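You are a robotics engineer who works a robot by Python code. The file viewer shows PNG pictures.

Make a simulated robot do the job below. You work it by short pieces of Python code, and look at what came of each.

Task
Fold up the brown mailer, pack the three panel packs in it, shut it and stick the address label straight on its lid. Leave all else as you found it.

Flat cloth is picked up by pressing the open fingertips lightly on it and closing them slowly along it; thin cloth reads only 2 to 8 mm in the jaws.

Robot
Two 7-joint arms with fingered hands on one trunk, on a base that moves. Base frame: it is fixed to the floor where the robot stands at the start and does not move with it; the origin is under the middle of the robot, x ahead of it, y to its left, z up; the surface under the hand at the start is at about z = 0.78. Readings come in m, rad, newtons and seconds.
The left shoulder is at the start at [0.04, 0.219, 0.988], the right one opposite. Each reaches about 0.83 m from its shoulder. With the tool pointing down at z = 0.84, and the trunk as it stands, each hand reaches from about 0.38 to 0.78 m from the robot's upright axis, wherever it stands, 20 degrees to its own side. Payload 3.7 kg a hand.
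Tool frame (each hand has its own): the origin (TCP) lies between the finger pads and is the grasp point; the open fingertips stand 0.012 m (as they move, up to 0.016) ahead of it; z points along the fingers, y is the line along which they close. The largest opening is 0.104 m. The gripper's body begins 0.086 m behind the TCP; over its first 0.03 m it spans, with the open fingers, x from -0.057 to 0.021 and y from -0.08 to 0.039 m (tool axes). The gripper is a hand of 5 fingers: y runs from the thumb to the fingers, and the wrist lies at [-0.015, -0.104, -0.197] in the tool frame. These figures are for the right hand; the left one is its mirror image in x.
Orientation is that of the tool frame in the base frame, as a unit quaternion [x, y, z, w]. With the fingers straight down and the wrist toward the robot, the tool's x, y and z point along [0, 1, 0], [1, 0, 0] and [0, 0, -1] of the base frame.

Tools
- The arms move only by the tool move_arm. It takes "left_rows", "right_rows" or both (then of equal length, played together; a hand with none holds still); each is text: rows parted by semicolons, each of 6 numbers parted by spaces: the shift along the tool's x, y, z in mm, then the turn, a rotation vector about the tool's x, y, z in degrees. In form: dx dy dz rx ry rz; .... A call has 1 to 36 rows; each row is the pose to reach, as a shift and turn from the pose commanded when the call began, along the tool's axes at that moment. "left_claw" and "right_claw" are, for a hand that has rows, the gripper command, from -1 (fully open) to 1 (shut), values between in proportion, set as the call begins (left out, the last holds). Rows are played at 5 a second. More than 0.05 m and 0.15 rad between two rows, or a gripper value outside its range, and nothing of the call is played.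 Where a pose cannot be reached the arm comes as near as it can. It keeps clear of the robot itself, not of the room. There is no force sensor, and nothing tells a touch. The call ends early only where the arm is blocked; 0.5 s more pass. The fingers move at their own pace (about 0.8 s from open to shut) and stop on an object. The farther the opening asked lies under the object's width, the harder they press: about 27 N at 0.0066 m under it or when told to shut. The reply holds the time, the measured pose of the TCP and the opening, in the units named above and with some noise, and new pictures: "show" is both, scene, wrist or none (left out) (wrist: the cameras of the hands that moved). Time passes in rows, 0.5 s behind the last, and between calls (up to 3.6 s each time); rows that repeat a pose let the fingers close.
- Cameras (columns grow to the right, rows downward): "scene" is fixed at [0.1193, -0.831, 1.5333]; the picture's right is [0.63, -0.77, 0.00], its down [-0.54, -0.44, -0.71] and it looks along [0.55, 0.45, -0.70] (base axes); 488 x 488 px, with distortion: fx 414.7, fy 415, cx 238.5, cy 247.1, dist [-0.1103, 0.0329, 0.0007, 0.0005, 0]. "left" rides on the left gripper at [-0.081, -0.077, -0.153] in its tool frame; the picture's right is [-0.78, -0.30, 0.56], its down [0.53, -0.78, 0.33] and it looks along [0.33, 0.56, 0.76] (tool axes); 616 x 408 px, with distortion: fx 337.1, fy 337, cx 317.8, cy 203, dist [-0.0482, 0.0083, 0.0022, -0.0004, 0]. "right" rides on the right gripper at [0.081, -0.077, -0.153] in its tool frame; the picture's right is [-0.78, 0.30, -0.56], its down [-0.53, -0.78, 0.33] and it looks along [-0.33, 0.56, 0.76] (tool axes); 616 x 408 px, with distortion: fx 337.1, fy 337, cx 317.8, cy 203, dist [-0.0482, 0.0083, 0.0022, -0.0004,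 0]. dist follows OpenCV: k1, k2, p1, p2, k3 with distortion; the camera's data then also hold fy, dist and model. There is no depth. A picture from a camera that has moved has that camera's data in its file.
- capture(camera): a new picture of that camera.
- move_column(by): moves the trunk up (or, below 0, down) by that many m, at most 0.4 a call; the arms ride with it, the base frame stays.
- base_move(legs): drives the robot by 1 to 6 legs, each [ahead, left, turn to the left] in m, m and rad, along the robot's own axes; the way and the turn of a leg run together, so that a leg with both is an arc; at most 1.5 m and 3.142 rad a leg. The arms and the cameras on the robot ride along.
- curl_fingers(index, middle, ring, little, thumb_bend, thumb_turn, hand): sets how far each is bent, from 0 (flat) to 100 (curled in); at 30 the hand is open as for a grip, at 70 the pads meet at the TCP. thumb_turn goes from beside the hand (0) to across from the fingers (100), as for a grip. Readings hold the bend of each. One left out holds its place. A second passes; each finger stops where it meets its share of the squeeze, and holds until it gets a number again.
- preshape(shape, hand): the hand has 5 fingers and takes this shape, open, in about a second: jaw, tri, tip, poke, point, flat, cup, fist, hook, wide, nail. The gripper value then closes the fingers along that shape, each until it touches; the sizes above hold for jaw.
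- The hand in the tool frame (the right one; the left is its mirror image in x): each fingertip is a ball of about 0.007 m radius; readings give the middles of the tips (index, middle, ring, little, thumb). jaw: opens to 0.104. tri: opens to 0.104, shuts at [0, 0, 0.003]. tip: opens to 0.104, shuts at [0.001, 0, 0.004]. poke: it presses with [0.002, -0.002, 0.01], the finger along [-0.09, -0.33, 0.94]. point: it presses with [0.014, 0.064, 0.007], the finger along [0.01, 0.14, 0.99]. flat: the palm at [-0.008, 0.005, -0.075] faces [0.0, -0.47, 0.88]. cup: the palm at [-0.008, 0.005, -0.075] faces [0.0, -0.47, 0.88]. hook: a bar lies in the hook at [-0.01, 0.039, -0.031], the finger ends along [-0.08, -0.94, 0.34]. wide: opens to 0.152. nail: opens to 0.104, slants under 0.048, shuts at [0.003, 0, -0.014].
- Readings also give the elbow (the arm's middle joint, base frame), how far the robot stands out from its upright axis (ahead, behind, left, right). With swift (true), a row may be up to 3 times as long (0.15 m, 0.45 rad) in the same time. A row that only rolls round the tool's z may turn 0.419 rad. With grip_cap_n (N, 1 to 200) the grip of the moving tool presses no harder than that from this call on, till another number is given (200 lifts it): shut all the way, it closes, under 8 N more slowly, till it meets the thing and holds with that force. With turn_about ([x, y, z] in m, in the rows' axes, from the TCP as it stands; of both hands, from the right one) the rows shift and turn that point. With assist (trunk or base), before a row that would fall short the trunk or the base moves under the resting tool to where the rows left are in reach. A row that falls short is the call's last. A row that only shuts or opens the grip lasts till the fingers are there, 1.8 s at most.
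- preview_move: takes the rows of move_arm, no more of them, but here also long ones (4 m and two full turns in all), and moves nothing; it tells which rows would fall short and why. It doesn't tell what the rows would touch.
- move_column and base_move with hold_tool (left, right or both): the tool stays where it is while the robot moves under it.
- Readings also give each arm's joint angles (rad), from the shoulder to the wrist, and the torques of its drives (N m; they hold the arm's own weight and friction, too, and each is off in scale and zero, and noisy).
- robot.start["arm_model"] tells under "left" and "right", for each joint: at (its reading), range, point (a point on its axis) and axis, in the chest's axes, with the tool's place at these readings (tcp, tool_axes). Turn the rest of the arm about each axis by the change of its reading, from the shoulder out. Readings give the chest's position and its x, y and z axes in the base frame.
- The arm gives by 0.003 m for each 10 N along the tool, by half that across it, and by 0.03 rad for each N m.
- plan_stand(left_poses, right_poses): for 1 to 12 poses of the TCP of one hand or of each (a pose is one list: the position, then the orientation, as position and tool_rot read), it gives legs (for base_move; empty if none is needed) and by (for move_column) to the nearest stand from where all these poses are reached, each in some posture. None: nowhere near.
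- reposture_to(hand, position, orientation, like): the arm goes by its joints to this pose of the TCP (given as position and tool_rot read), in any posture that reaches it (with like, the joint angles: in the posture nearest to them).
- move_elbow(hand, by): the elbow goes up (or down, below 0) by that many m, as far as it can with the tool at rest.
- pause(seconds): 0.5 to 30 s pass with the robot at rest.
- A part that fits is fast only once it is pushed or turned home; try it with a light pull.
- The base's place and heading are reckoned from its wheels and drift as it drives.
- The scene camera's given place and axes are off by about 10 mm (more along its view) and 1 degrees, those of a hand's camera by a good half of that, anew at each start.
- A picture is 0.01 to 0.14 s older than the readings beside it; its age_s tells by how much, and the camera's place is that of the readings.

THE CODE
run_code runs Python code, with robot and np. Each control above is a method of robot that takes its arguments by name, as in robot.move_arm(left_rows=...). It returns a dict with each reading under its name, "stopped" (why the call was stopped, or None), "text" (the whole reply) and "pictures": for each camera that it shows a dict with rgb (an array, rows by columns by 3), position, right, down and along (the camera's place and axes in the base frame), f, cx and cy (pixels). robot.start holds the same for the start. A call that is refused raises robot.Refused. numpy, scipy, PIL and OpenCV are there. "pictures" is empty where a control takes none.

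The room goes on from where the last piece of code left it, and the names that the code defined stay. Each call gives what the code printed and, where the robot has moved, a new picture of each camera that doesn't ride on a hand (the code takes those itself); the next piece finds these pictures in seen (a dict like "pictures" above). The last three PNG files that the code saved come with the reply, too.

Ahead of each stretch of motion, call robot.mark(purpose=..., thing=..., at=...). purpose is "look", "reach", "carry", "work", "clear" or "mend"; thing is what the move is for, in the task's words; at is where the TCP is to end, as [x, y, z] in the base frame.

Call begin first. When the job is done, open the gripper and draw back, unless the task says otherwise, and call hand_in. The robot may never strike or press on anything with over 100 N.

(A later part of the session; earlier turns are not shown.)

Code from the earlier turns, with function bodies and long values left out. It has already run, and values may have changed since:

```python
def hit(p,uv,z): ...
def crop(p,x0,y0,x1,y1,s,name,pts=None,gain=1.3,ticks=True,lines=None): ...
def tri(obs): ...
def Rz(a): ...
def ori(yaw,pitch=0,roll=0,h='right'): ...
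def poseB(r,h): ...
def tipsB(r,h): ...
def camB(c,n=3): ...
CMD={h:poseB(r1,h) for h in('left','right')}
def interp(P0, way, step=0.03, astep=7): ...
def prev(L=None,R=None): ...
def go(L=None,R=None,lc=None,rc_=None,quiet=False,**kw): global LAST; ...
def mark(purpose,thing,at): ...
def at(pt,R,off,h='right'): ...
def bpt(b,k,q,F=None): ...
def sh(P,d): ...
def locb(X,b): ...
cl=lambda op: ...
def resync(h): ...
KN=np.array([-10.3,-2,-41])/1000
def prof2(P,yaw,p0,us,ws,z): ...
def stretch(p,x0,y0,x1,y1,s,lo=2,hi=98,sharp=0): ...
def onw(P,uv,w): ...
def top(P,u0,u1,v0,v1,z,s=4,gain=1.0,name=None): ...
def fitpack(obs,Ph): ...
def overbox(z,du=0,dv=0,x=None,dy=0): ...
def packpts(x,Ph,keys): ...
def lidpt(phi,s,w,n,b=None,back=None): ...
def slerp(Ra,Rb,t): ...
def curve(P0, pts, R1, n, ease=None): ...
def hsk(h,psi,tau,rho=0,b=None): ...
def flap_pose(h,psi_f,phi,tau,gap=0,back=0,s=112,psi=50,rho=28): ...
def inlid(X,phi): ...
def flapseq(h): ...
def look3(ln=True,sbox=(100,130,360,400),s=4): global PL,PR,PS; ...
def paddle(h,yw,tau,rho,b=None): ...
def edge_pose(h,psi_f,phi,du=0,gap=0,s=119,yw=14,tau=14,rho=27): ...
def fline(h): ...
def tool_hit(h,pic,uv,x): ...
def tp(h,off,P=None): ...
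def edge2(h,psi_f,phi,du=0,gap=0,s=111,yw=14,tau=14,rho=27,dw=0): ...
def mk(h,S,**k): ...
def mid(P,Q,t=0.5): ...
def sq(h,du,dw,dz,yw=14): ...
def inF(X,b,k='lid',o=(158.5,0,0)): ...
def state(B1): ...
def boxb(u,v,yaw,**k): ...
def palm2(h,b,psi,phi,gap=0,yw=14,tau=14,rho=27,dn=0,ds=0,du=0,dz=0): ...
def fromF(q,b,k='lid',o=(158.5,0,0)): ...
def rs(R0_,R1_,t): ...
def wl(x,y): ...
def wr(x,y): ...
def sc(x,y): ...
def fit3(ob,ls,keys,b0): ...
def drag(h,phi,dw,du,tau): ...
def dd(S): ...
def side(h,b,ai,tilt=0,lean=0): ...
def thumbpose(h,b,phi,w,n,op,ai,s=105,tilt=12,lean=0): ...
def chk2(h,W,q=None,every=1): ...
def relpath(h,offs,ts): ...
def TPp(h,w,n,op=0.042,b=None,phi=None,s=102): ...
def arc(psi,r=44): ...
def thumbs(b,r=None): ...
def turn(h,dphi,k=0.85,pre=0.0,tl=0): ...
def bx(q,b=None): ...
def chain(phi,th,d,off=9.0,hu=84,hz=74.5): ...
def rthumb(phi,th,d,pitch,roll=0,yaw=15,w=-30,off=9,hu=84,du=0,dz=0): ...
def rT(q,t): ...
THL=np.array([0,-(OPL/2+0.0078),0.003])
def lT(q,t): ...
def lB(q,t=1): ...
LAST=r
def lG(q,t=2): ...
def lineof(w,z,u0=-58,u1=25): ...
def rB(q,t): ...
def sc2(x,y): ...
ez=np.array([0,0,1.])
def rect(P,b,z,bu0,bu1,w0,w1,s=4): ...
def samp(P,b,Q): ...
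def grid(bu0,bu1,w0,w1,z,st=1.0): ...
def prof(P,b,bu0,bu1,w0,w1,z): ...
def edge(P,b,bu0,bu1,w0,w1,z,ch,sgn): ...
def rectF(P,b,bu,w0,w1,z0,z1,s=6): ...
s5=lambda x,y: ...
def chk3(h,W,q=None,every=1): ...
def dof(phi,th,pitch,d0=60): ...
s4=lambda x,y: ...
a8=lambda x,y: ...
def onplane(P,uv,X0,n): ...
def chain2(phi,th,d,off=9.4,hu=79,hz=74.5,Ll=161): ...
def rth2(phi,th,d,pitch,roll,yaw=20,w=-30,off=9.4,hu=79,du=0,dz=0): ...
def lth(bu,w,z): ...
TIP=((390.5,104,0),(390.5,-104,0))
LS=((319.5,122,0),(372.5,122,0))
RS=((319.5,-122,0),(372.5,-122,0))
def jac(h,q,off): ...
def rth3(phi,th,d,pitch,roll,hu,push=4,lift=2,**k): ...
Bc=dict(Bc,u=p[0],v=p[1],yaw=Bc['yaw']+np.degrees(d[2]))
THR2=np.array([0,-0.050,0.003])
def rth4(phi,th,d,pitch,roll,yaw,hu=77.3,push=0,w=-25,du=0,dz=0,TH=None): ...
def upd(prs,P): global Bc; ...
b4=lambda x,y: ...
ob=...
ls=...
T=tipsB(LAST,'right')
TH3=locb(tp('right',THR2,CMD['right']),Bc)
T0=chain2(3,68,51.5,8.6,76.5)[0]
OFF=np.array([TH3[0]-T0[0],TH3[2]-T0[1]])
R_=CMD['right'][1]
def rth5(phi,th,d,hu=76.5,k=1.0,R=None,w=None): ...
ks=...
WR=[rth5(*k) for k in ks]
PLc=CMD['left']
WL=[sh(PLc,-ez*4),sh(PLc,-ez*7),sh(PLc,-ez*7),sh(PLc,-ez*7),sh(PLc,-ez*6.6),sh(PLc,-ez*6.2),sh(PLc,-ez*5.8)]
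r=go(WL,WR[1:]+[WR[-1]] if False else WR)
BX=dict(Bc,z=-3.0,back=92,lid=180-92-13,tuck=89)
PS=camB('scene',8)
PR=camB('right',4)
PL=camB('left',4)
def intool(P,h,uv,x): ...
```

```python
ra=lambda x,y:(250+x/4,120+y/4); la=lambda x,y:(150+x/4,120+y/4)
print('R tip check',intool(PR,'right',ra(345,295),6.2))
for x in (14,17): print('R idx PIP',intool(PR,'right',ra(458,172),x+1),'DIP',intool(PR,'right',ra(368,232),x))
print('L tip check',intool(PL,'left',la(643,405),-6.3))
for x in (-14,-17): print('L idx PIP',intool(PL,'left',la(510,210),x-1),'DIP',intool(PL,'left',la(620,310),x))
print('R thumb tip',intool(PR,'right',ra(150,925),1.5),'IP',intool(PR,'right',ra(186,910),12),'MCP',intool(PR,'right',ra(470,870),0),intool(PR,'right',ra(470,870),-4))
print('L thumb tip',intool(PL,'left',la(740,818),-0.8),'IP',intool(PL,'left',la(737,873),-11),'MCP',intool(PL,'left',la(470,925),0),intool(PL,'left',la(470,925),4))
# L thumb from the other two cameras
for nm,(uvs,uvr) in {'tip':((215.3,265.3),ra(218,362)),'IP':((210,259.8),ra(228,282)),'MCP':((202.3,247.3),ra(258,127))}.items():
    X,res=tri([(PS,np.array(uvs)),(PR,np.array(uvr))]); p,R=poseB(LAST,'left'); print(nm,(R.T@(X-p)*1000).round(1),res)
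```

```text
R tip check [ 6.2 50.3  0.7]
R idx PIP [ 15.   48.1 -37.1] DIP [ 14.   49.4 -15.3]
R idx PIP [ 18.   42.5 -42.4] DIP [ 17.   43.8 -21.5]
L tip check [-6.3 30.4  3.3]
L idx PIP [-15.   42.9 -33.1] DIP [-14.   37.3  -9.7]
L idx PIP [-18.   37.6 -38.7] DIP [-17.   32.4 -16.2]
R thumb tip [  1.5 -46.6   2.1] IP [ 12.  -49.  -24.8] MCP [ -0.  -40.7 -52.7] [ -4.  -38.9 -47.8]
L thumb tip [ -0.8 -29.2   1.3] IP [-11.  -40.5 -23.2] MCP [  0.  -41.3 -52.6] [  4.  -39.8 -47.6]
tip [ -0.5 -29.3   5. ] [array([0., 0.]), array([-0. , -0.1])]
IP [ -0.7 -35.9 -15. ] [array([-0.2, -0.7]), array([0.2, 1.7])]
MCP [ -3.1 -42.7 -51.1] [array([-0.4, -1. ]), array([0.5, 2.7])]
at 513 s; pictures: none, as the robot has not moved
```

```python
Bc=dict(Bc); p=bx((4.5,-0.5,0))*1000; Bc.update(u=p[0],v=p[1],yaw=Bc['yaw']+0.2)
print(locb(tp('right',THR2,CMD['right']),Bc), locb(tp('left',THL,CMD['left']),Bc))
# feasibility of the coming push with the shut hand
DIP=np.array([-0.011,0.027,-0.004])
def rpush(bu,z,pitch,roll=10,yaw=6,w=0,off=None):
    return at(bx((bu,w,z)),ori(Bc['yaw']+yaw,pitch,roll,'right'),DIP if off is None else off,'right')
def rt(bu,w,z,pitch,roll,yaw): return at(bx((bu,w,z)),ori(Bc['yaw']+yaw,pitch,roll,'right'),THR2,'right')
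WR=[rt(-106,-19,73,41,3,14),rt(-116,-19,88,40,4,14),rt(-117,-18,110,38,5,13),rt(-114,-17,136,35,6,12),rt(-112,-16,162,32,7,11),rt(-116,-14,186,29,8,10),rt(-136,-12,198,26,9,9),rt(-165,-10,198,24,10,8)]
Wt=WR+interp(WR[-1],[rpush(-150,172,20),rpush(-122,165,18),rpush(-108,130,24),rpush(-85,105,20),rpush(-78,102,3),rpush(-80,65,3)])
chk2('right',Wt,every=3)
```

```text
[-95.989 -18.913  68.625] [62.675  9.821 73.   ]
  [-13. 127. 143.] [ 1.56  0.31 -1.78  2.22  0.14 -1.66  1.84] e 0.0000 m 0.29 elb [-132. -210.  284.]
  [ -7. 129. 213.] [ 1.69  0.34 -1.53  2.16  0.55 -1.61  1.72] e 0.0000 m 0.36 elb [-136. -217.  329.]
  [-71. 142. 201.] [ 1.69  0.23 -1.48  2.26  0.69 -1.8   1.87] e 0.0000 m 0.20 elb [-128. -185.  329.]
  [-79. 152. 155.] [ 1.61  0.18 -1.54  2.23  0.67 -1.8   1.93] e 0.0000 m 0.21 elb [-124. -170.  304.]
  [-53. 150. 106.] [ 1.54  0.2  -1.72  2.18  0.45 -1.71  1.97] e 0.0000 m 0.30 elb [-125. -177.  279.]
  [-39. 148.  97.] [ 1.54  0.26 -1.61  2.05  0.71 -1.56  1.84] e 0.0000 m 0.45 elb [-128. -193.  281.]
  [-39. 148.  62.] [ 1.48  0.26 -1.63  1.99  0.74 -1.49  1.81] e 0.0000 m 0.52 elb [-129. -195.  262.]
 max step 0.14
at 513 s; pictures: none, as the robot has not moved
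```

```python
RLP=CMD['left'][1]
WL=[lth(62.7,9.8,76),lth(63,9.8,83),lth(64,9.5,92),lth(70,8,101),lth(82,6,106),lth(95,3,107),lth(105,1,105),lth(112,0,101)]
mark('mend','mailer lid (let it rise to take the tuck anew)',WR[-1][0]*1000)
r=go(WL,WR)
BX=dict(Bc,z=-3.0,back=92,lid=180-92-38,tuck=37)
look3(True,(90,180,300,380),4)
```

```text
left p [209.  123.  102.9] err [-0.7  0.5 -0.7] [ 0.1  0.1 -0. ] open 0.0461 q [ 1.42  0.37 -1.35  1.1   1.18 -0.89  1.  ] elb [-136.  399.  253.]
   tips [[239.7, 116.9, 102.1], [238.9, 133.7, 93.9], [238.5, 149.3, 89.8], [240.6, 166.8, 94.3], [178.7, 121.4, 100.5]] tq [18.1  1.5  3.7  1.7 -0.2  0.7 -0.1]
right p [-53.7 135.3 219.7] err [-0.4 -1.1 -1.3] [-0.1 -0.4 -0. ] open 0.0869 q [ 1.7   0.27 -1.44  2.24  0.68 -1.77  1.8 ] elb [-130. -199.  333.]
   tips [[-7.4, 144.4, 237.8], [-4.9, 128.1, 235.1], [-4.8, 109.9, 234.6], [-11.3, 93.7, 246.3], [-98.3, 132.6, 195.8]] tq [13.3  0.7  5.7 -0.6 -1.  -0.1 -0. ]
at 515 s; pictures: scene, l.png, s.png
```

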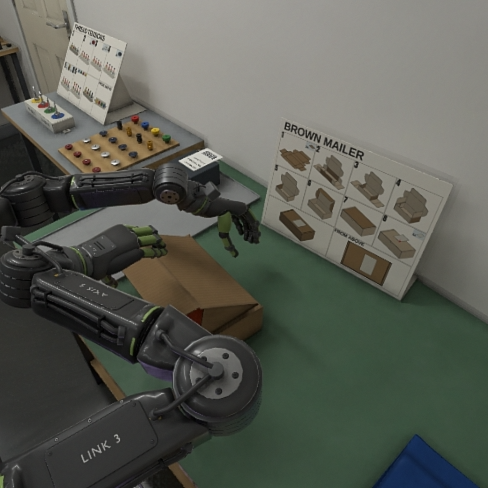

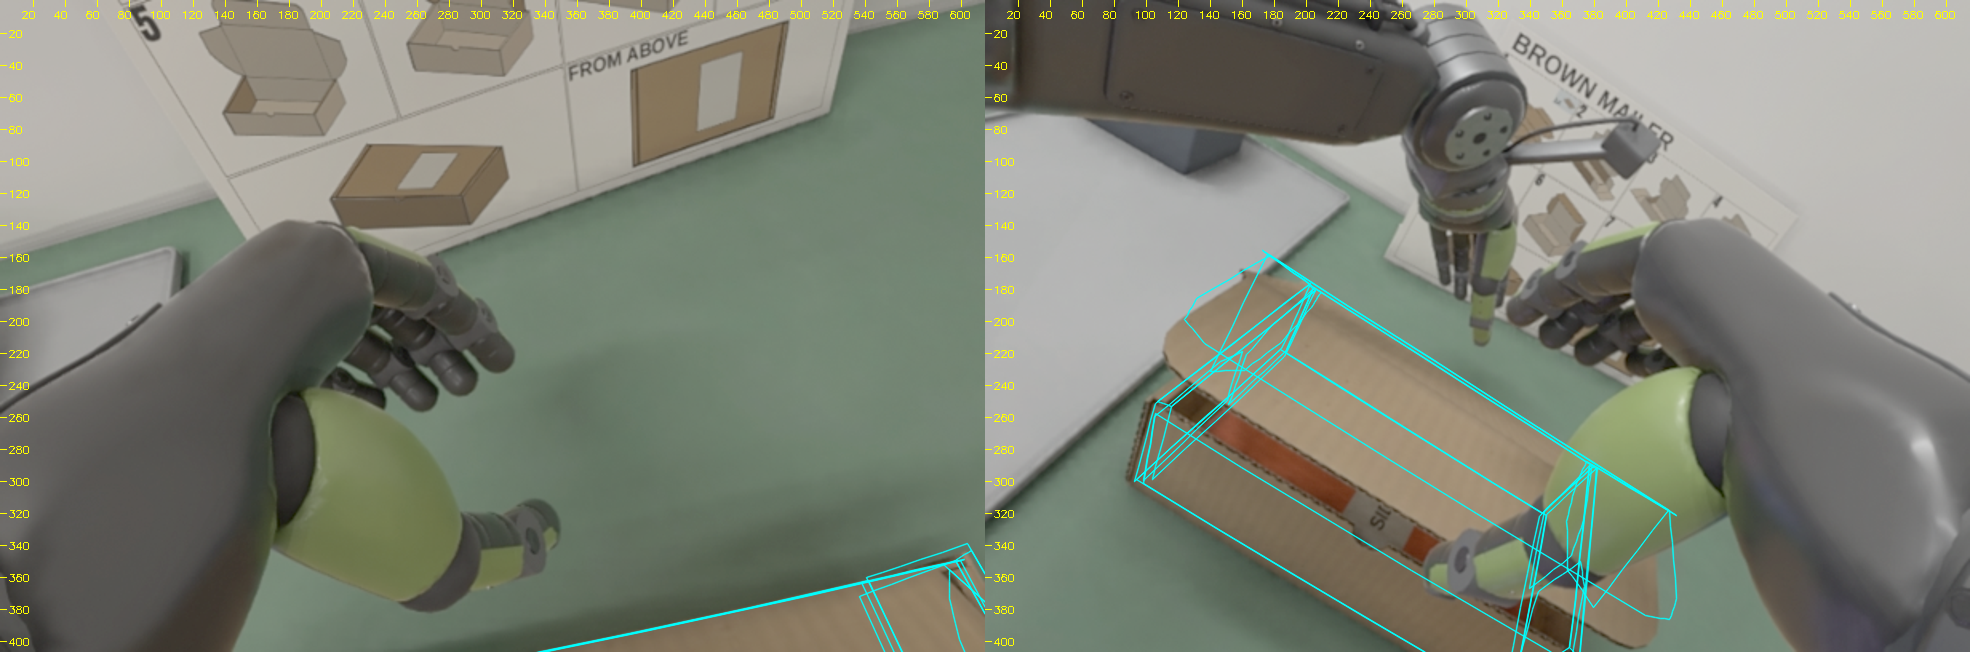

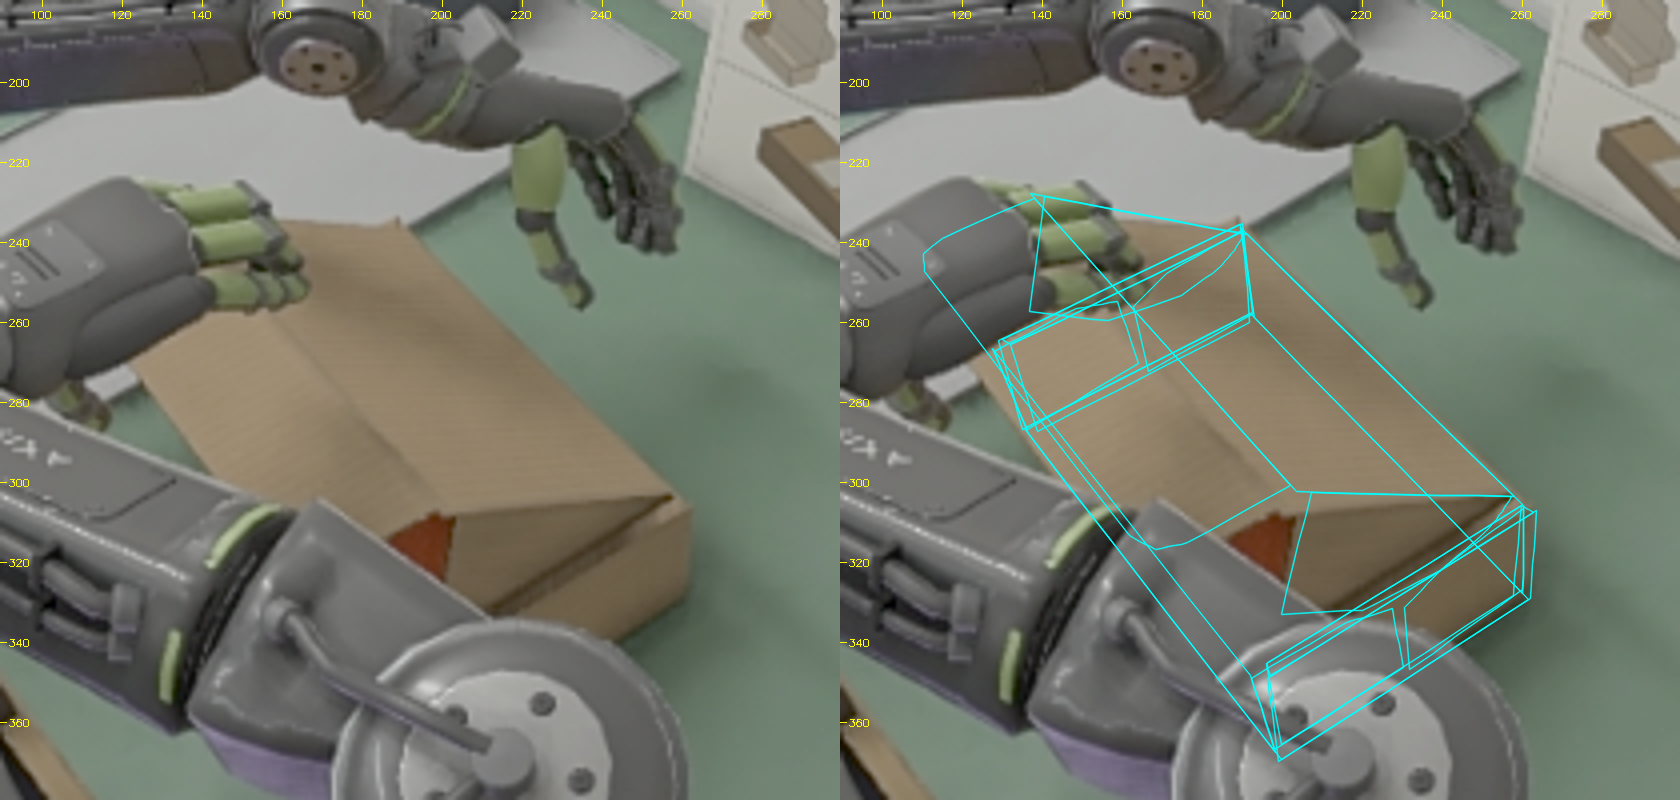

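```python
PS=camB('scene',8); PR=camB('right',4); PL=camB('left',4)
crop(PS,90,220,270,380,8,'a.png',gain=1.4)
crop(PR,70,150,450,408,5,'b.png',gain=1.2)
crop(PL,330,320,616,408,6,'c.png',gain=1.3)
```

```text
at 515 s; pictures: a.png, b.png, c.png
```

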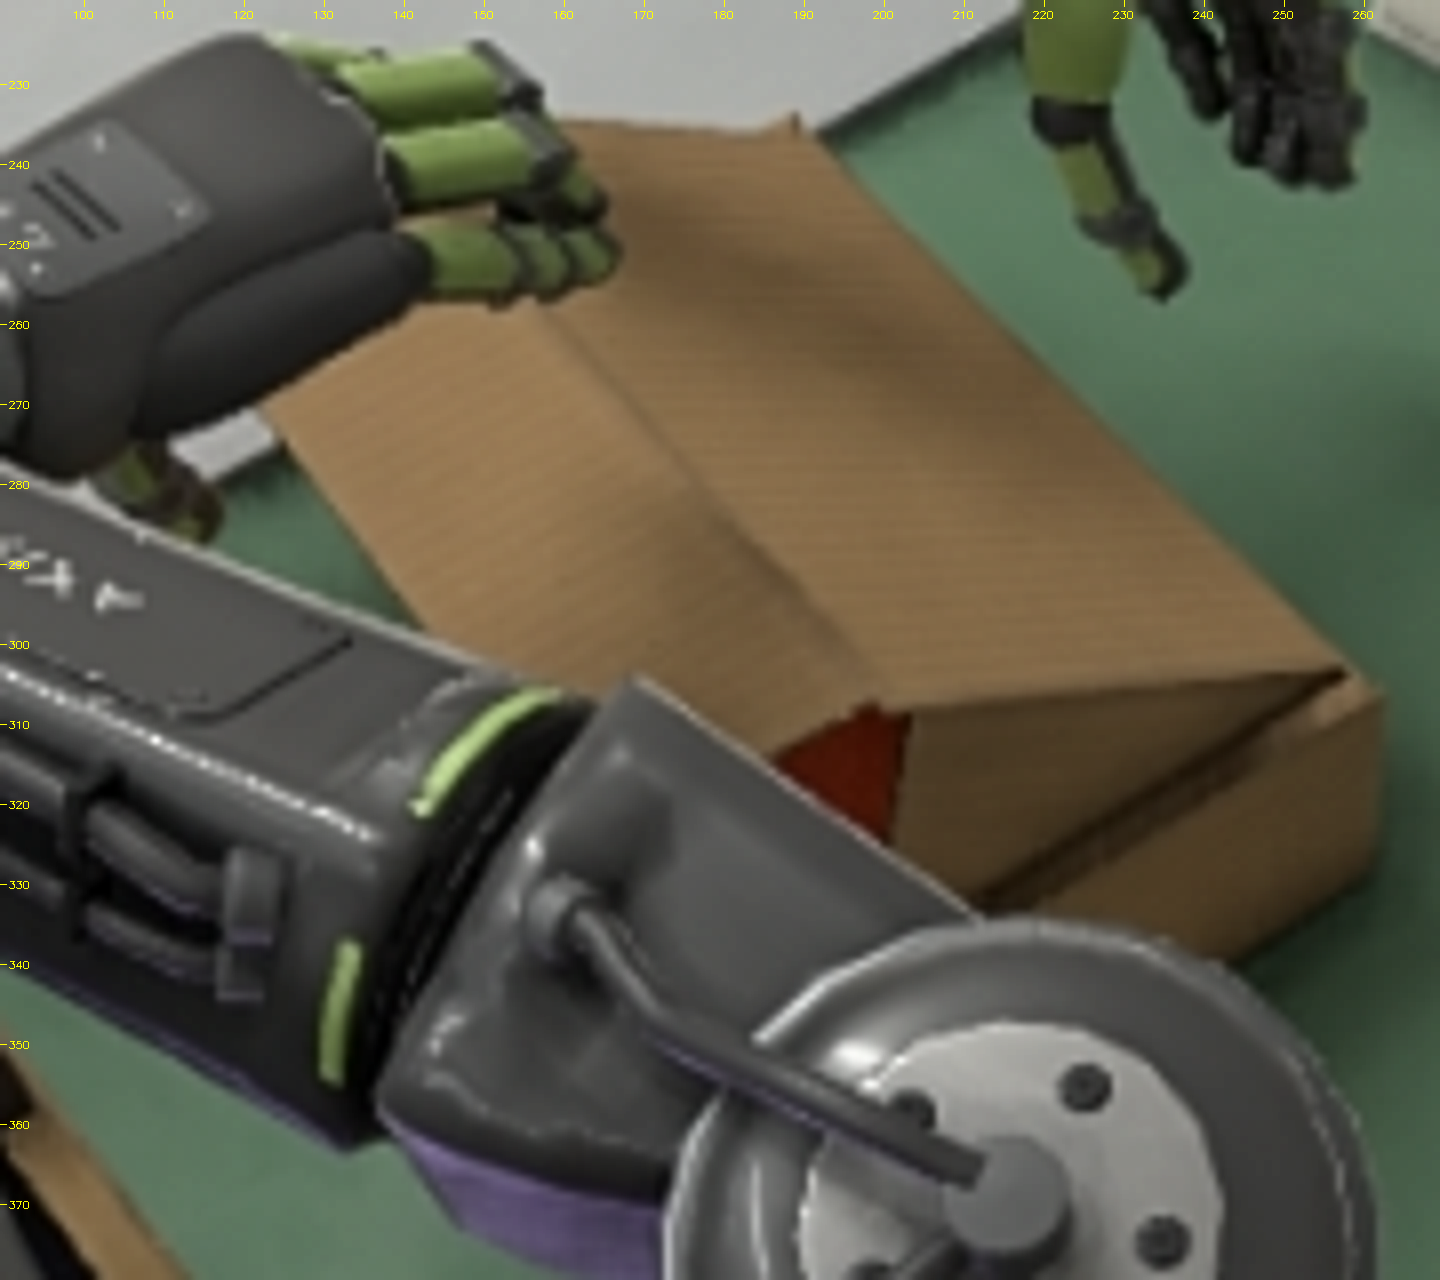

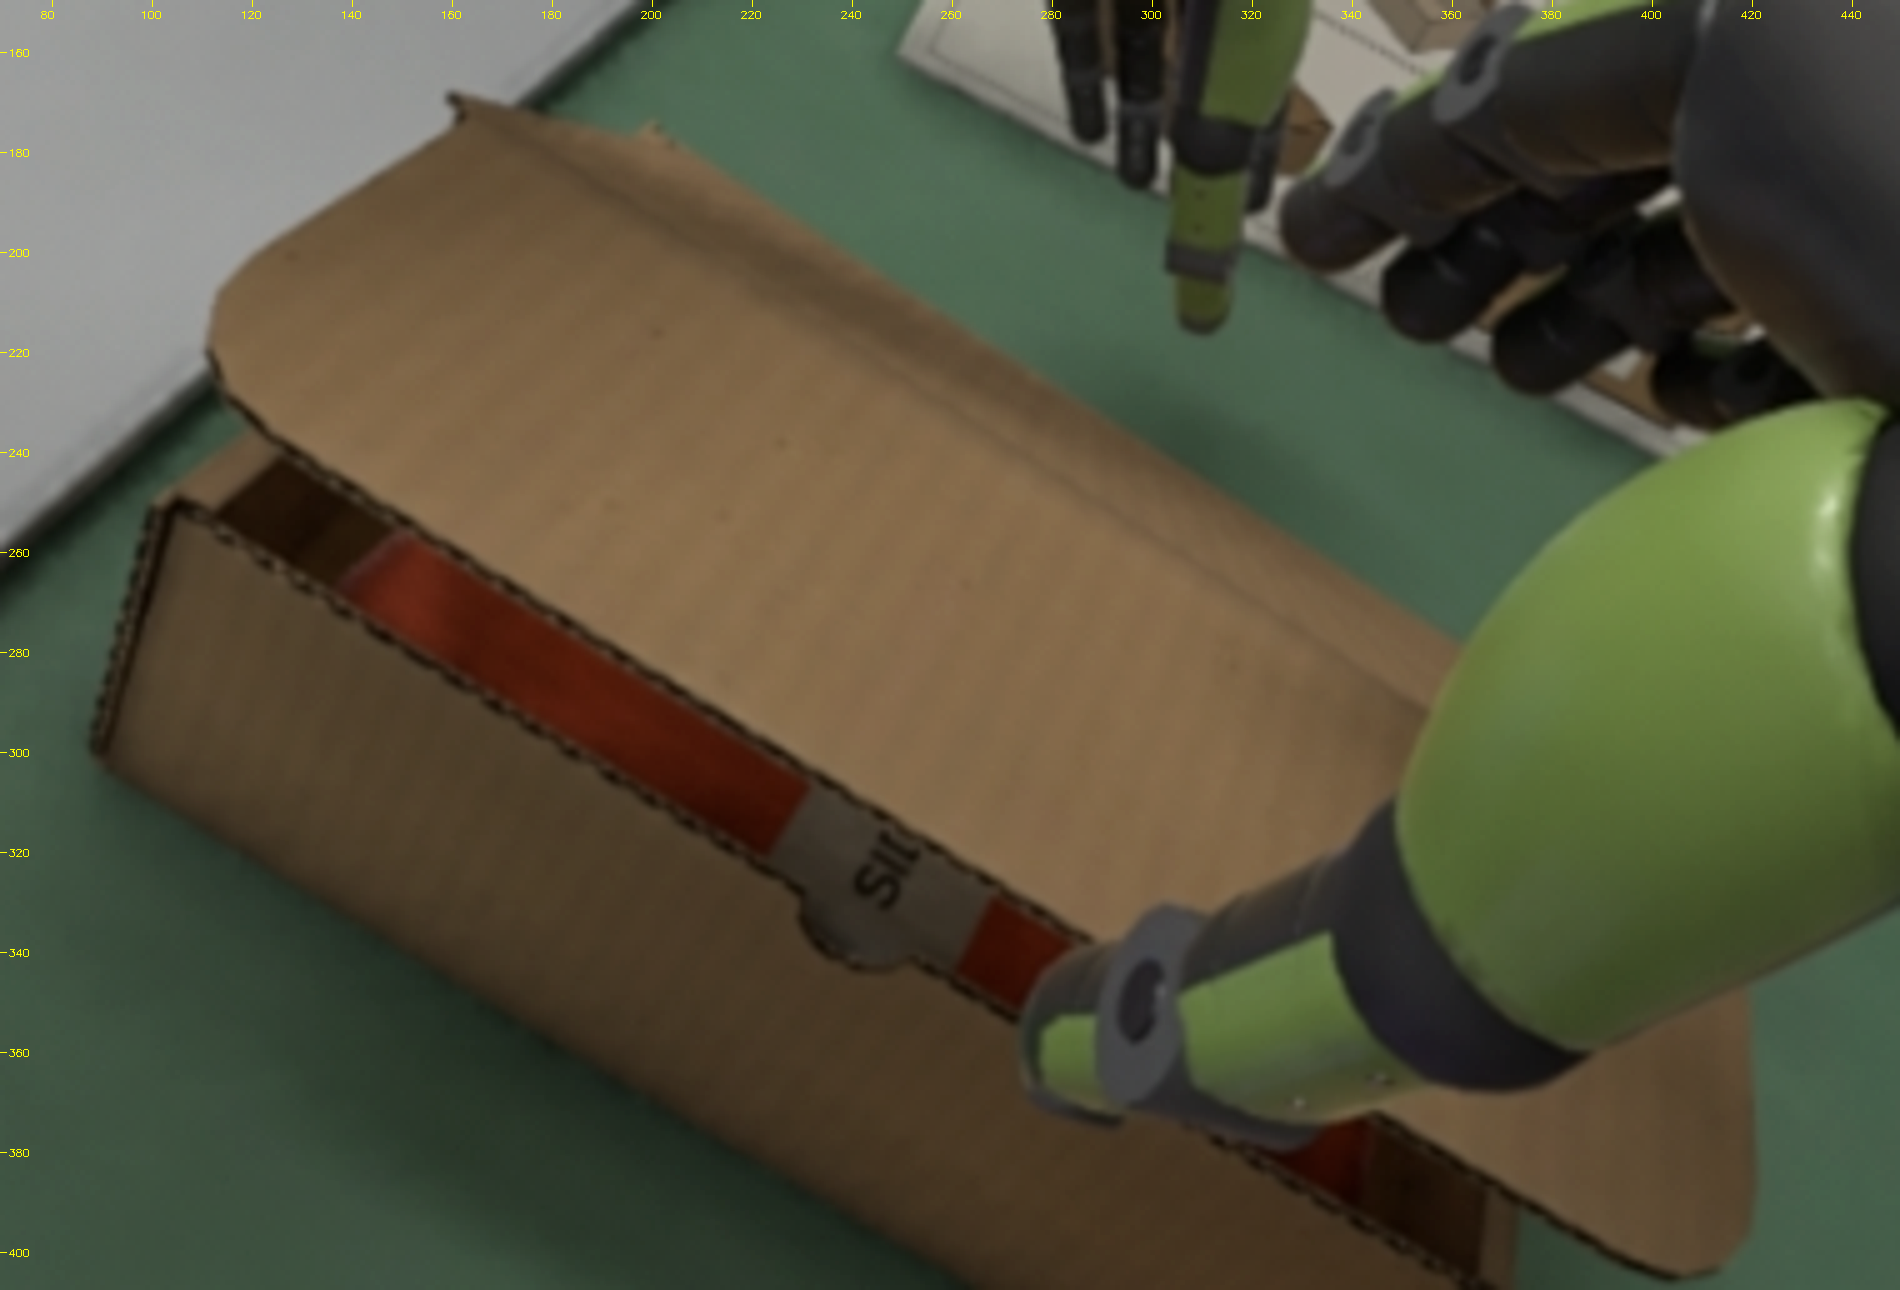

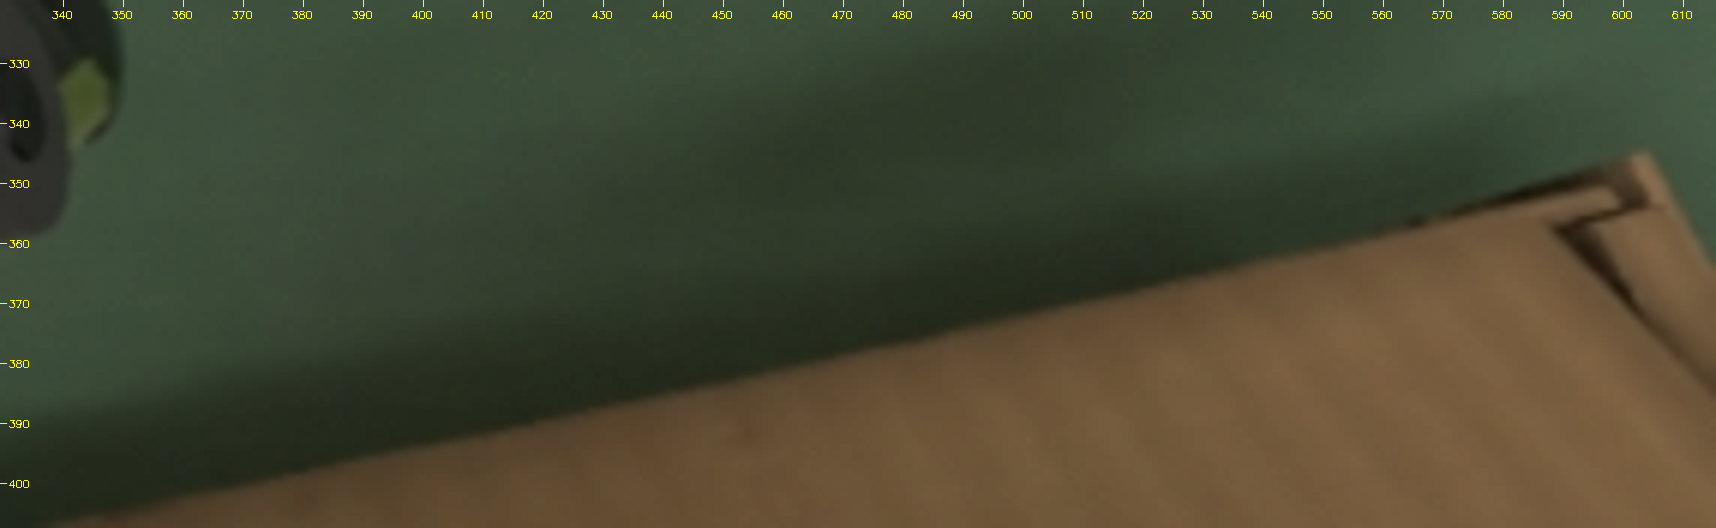

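```python
b5=lambda x,y:np.array([70+x/5,150+y/5]); c6=lambda x,y:np.array([330+x/6,320+y/6])
FT=((-158.5,134,0),(-158.5,-134,0)); FB=((-82,134,-1),(-82,-134,-1)); HG=((158.5,126.5,-1.5),(158.5,-126.5,-1.5))
ob=[(PS,'lid',(319.5,-122,-1.5),a8(876,701)),(PR,'lid',(319.5,126.5,-1.5),b5(452,92)),(PR,'front',(-158.5,134,0),b5(178,505)),(PR,'front',(-158.5,0,0),b5(858,922)),
    (PS,'base',(81.5,-140,79.5),a8(1385,696)),(PS,'base',(81.5,-140,-0.5),a8(1375,880)),(PS,'base',(81.8,140,78.5),a8(795,113)),(PR,'base',(81.8,140,78.5),b5(655,121)),(PL,'base',(81.8,-140,78.5),c6(1645,152)),(PR,'base',(-81.8,140,0),b5(92,755)),(PR,'base',(-81.8,140,78.5),b5(152,507))]
ls=[(PS,'tuck',*TIP,a8(262,405)),(PS,'tuck',*TIP,a8(425,630)),(PS,'tuck',*RS,a8(785,748)),
    (PR,'tuck',*TIP,b5(400,520)),(PR,'tuck',*TIP,b5(1080,940)),(PR,'tuck',*TIP,b5(1580,1235)),(PR,'tuck',*LS,b5(300,222)),(PR,'tuck',*RS,b5(1753,1050)),
    (PR,'front',*FT,b5(500,705)),(PR,'front',*FT,b5(1400,1240)),(PR,'base',*FB,b5(970,1287)),(PL,'lid',*HG,c6(100,513)),(PL,'lid',*HG,c6(1300,250)),(PS,'lid',*HG,a8(1070,400))]
BX=fit3(ob,ls,['u','v','yaw','front','back','lid','tuck'],dict(Bc,z=-3,back=92,lid=55,tuck=37,front=90))
print('phi',180-BX['back']-BX['lid'])
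Bc=dict(BX,z=0)
print('tip',locb(bpt(BX,'tuck',(390.5,0,0))[0],Bc),'crease',locb(bpt(BX,'lid',(319.5,0,0))[0],Bc),'hinge',locb(bpt(BX,'lid',(158.5,0,0))[0],Bc),'wall',locb(bpt(BX,'front',(-158.5,0,0))[0],Bc))
```

```text
{'u': 64.5, 'v': 131.8, 'yaw': -4.9, 'front': 90.5, 'back': 91.3, 'lid': 55.3, 'tuck': 34.2} res [-1.4, -1.8, -0.0, -0.2, 2.5, 2.6, -0.7, 0.0, -1.1, -0.8, -1.2, -0.7, -1.7, 0.2, -1.7, 0.9, 3.5, -1.5, -0.7, 0.3, 0.1, -0.6, -2.2, -1.2, -1.2, -0.4, 1.3, 0.2, 0.9, -1.9, 0.4, -0.2, 2.0, 0.9, -0.7, -0.2]
phi 33.39056075064217
tip [-126.723    0.     162.541] crease [-55.73    0.    163.584] hinge [78.695  0.    74.979] wall [-79.822   0.     74.997]
at 515 s; pictures: none, as the robot has not moved
```

```python
print(cl(0.085),cl(0.046))
THL2=np.array([0,-0.0495,0.0026])
RLP=side('left',Bc,82,62)
def lth2(bu,w,z): return at(bx((bu,w,z)),RLP,THL2,'left')
print(locb(tp('left',THL2,CMD['left']),Bc), locb(tp('right',DIP,CMD['right']),Bc))
WL=[lth2(98,-2,98),lth2(99,-4,90),lth2(98,-6,78),lth2(96,-8,66),lth2(93.5,-9,58),lth2(91.5,-9,55)]
WR=[rpush(-110,227,24,9,7,w=-4),rpush(-132,219,23,9,6,w=-3),rpush(-146,203,22,8,5,w=-2),rpush(-150,185,21,8,4,w=-1),rpush(-147,171,20,8,4),rpush(-141,163,20,8,4)]
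chk2('right',WR,every=3); chk2('left',WL,every=3); prev(WL,WR)
```

```text
-0.11842105263157898 0.39473684210526316
[ 96.61   -4.665 101.353] [-92.564 -13.684 233.871]
  [-105.  154.  191.] [ 1.71  0.09 -1.51  2.28  0.75 -1.96  2.01] e 0.0000 m 0.05 elb [-123. -140.  339.]
  [-100.  156.  151.] [ 1.67  0.09 -1.61  2.25  0.69 -1.91  2.07] e 0.0000 m 0.10 elb [-121. -139.  322.]
 max step 0.1
  [211. 121.  80.] [ 1.39  0.35 -1.37  1.08  1.15 -0.84  1.  ] e 0.0000 m 0.75 elb [-134.  398.  240.]
  [204. 119.  57.] [ 1.35  0.36 -1.38  1.11  1.11 -0.81  1.04] e 0.0001 m 0.76 elb [-137.  400.  228.]
 max step 0.02
every row is in reach
left fingertips at the last pose, as now bent (base frame): [[0.684, -0.408, 0.841], [0.685, -0.393, 0.833], [0.687, -0.376, 0.828], [0.691, -0.358, 0.832], [0.623, -0.397, 0.839]]
right fingertips at the last pose, as now bent (base frame): [[0.407, -0.321, 0.949], [0.405, -0.338, 0.947], [0.402, -0.355, 0.947], [0.393, -0.37, 0.96], [0.313, -0.313, 0.915]]
at 515 s; pictures: scene
```

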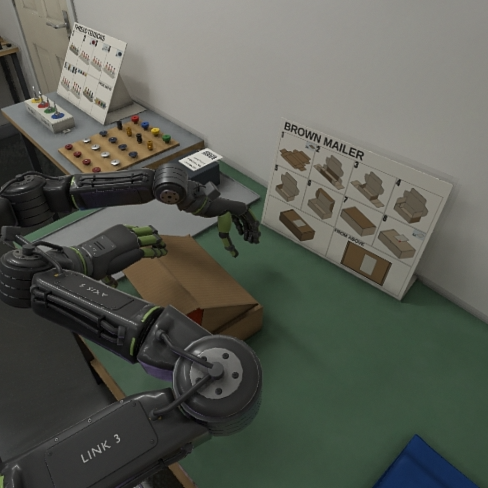

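```python
WR=[rpush(-108,227,22,11,9,w=-6),rpush(-128,219,20,12,10,w=-2),rpush(-141,204,18,12,10,w=1),rpush(-145,186,17,12,9,w=3),rpush(-144,172,17,11,9,w=4),rpush(-141,164,17,11,8,w=4)]
chk2('right',WR,every=2)
mark('reach','mailer lid (edge of its tuck flap)',WR[-1][0]*1000)
r=go(WL,WR,lc=cl(0.085),rc_=1.0)
look3(True,(90,180,300,380),4)
for h in('left','right'):
    p,R=poseB(LAST,h); print(h,((tipsB(LAST,h)-p)@R*1000).round(1).tolist(),LAST[h+'_bend'])
print(locb(tipsB(r,'left')[4],Bc),[locb(t,Bc).round(1) for t in tipsB(r,'right')])
```

```text
[-89. 150. 208.] [ 1.66  0.24 -1.41  2.29  0.74 -1.78  1.85] e 0.0000 m 0.22 elb [-126. -187.  325.]
  [-106.  157.  177.] [ 1.61  0.18 -1.46  2.3   0.72 -1.82  1.92] e 0.0000 m 0.18 elb [-123. -170.  308.]
  [-102.  158.  154.] [ 1.58  0.17 -1.53  2.28  0.66 -1.83  1.95] e 0.0002 m 0.18 elb [-122. -165.  298.]
 max step 0.04
left p [203.7 119.4  56.9] err [-0.6  0.4 -0.3] [ 0.1  0.1 -0. ] open 0.0861 q [ 1.35  0.37 -1.37  1.12  1.1  -0.82  1.04] elb [-142.  402.  228.]
   tips [[253.3, 114.0, 56.2], [251.4, 130.2, 48.5], [252.7, 146.4, 43.8], [251.5, 166.6, 50.5], [153.8, 115.2, 54.3]] tq [17.9 -0.1  3.8  1.6  0.1  0.6 -0.2]
right p [-101.   156.7  153.3] err [ 0.5 -1.3 -1. ] [ 0.1 -0.1  0.2] open 0.0512 q [ 1.66  0.16 -1.57  2.28  0.71 -1.78  2.01] elb [-124. -164.  319.]
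   tips [[-71.7, 164.8, 159.6], [-73.8, 148.1, 154.7], [-69.0, 131.5, 156.3], [-59.1, 114.1, 169.8], [-135.5, 155.5, 139.6]] tq [12.   0.   5.  -0.4 -1.  -0.1  0. ]
left [[-6.9, 49.3, 4.4], [11.1, 48.3, 3.6], [27.5, 50.4, 0.2], [42.3, 50.3, -15.2], [-0.1, -50.0, 3.1]] [37.0, 37.0, 37.0, 38.0, 37.0, 98.0]
right [[5.8, 30.3, 4.0], [-11.2, 25.9, 4.5], [-27.7, 30.1, 0.9], [-43.3, 42.5, -12.7], [0.2, -37.0, 3.1]] [52.0, 55.0, 53.0, 44.0, 46.0, 100.0]
[90.428 -9.02  54.31 ] [array([-138.5,   21.3,  159.6]), array([-139.2,    4.5,  154.7]), array([-132.9,  -11.7,  156.3]), array([-121.7,  -28.2,  169.8]), array([-201.3,    6.6,  139.6])]
at 518 s; pictures: scene, l.png, s.png
```

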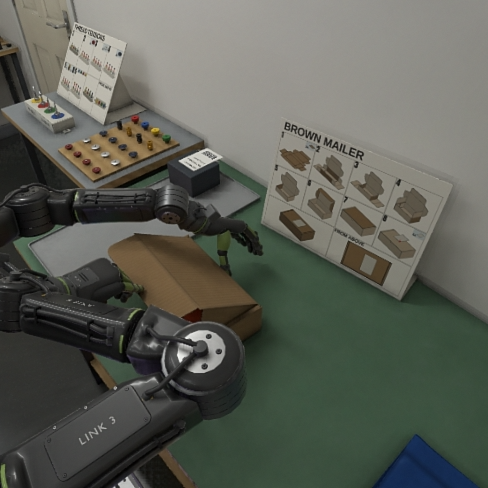

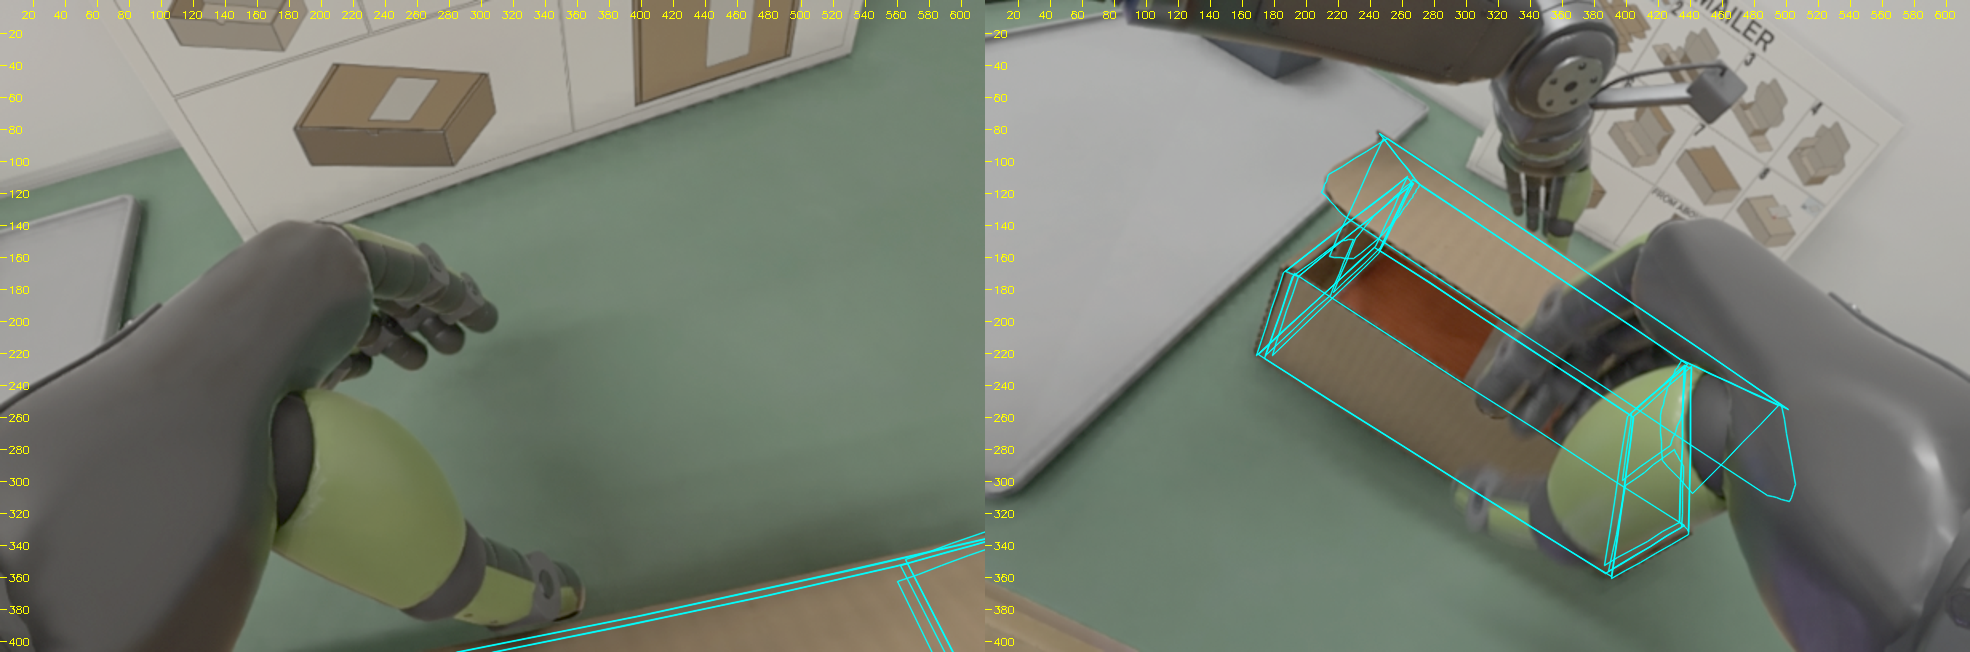

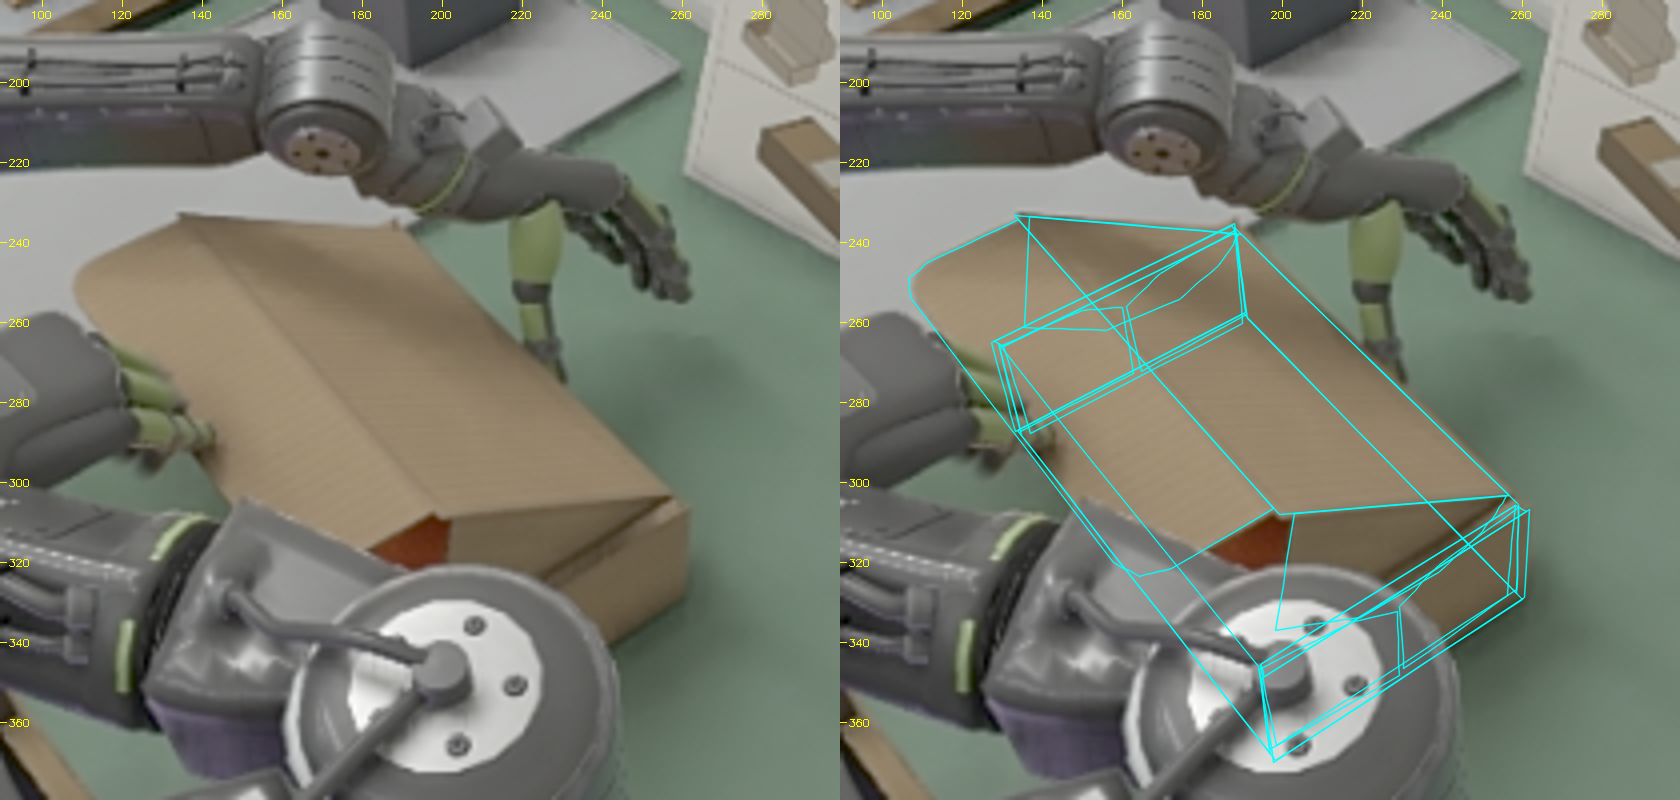

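```python
print(LAST['text'][:1500])
r=robot.capture(camera='right'); print(r['text'][:900])
PR=camB('right',1); crop(PR,150,60,530,408,4,'b.png',gain=1.3)
```

```text
t: 516.9
left_position: [0.6542, -0.3976, 0.8413]
left_tool_rot: [0.714, 0.657, -0.178, 0.163]
left_opening: 0.0861
left_shape: wide
left_bend: [37.0, 37.0, 37.0, 38.0, 37.0, 98.0]
left_fingertips: [[-0.0069, 0.0493, 0.0044], [0.0111, 0.0483, 0.0036], [0.0275, 0.0504, 0.0002], [0.0423, 0.0503, -0.0152], [-0.0001, -0.05, 0.0031]]
left_joint angles: [1.347, 0.368, -1.37, 1.117, 1.105, -0.824, 1.044]
left_joint torques: [17.9, -0.09, 3.82, 1.62, 0.07, 0.55, -0.2]
left_elbow: [0.3508, -0.07, 1.012]
right_position: [0.3575, -0.3188, 0.9377]
right_tool_rot: [0.714, 0.678, 0.171, 0.044]
right_opening: 0.0512
right_shape: jaw
right_bend: [52.0, 55.0, 53.0, 44.0, 46.0, 100.0]
right_fingertips: [[0.0058, 0.0303, 0.004], [-0.0112, 0.0259, 0.0045], [-0.0277, 0.0301, 0.0009], [-0.0433, 0.0425, -0.0127], [0.0002, -0.037, 0.0031]]
right_joint angles: [1.658, 0.164, -1.573, 2.283, 0.71, -1.785, 2.007]
right_joint torques: [12.0, 0.04, 5.02, -0.44, -0.95, -0.12, 0.04]
right_elbow: [0.2906, -0.6328, 1.1037]
left joints allow a turn about the tool's z of: [1.047, -1.047]
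right joints allow a turn about the tool's z of: [1.047, -1.396]
trunk travel left (down, up): [-0.313, 0.159]
robot x, y, heading: [-0.0227, -0.3361, -0.15]
stands out: [0.754, 0.392, 0.389, 0.315]
chest position: [-0.0209, -0.3343, 1.0747]
chest axes: [[0.9894, -0.1453, -0.0025], [0.1453, 0.9894, -0.0006], [0.0026, 0.0002, 1.0]]
taken
at 518 s; pictures: b.png
```

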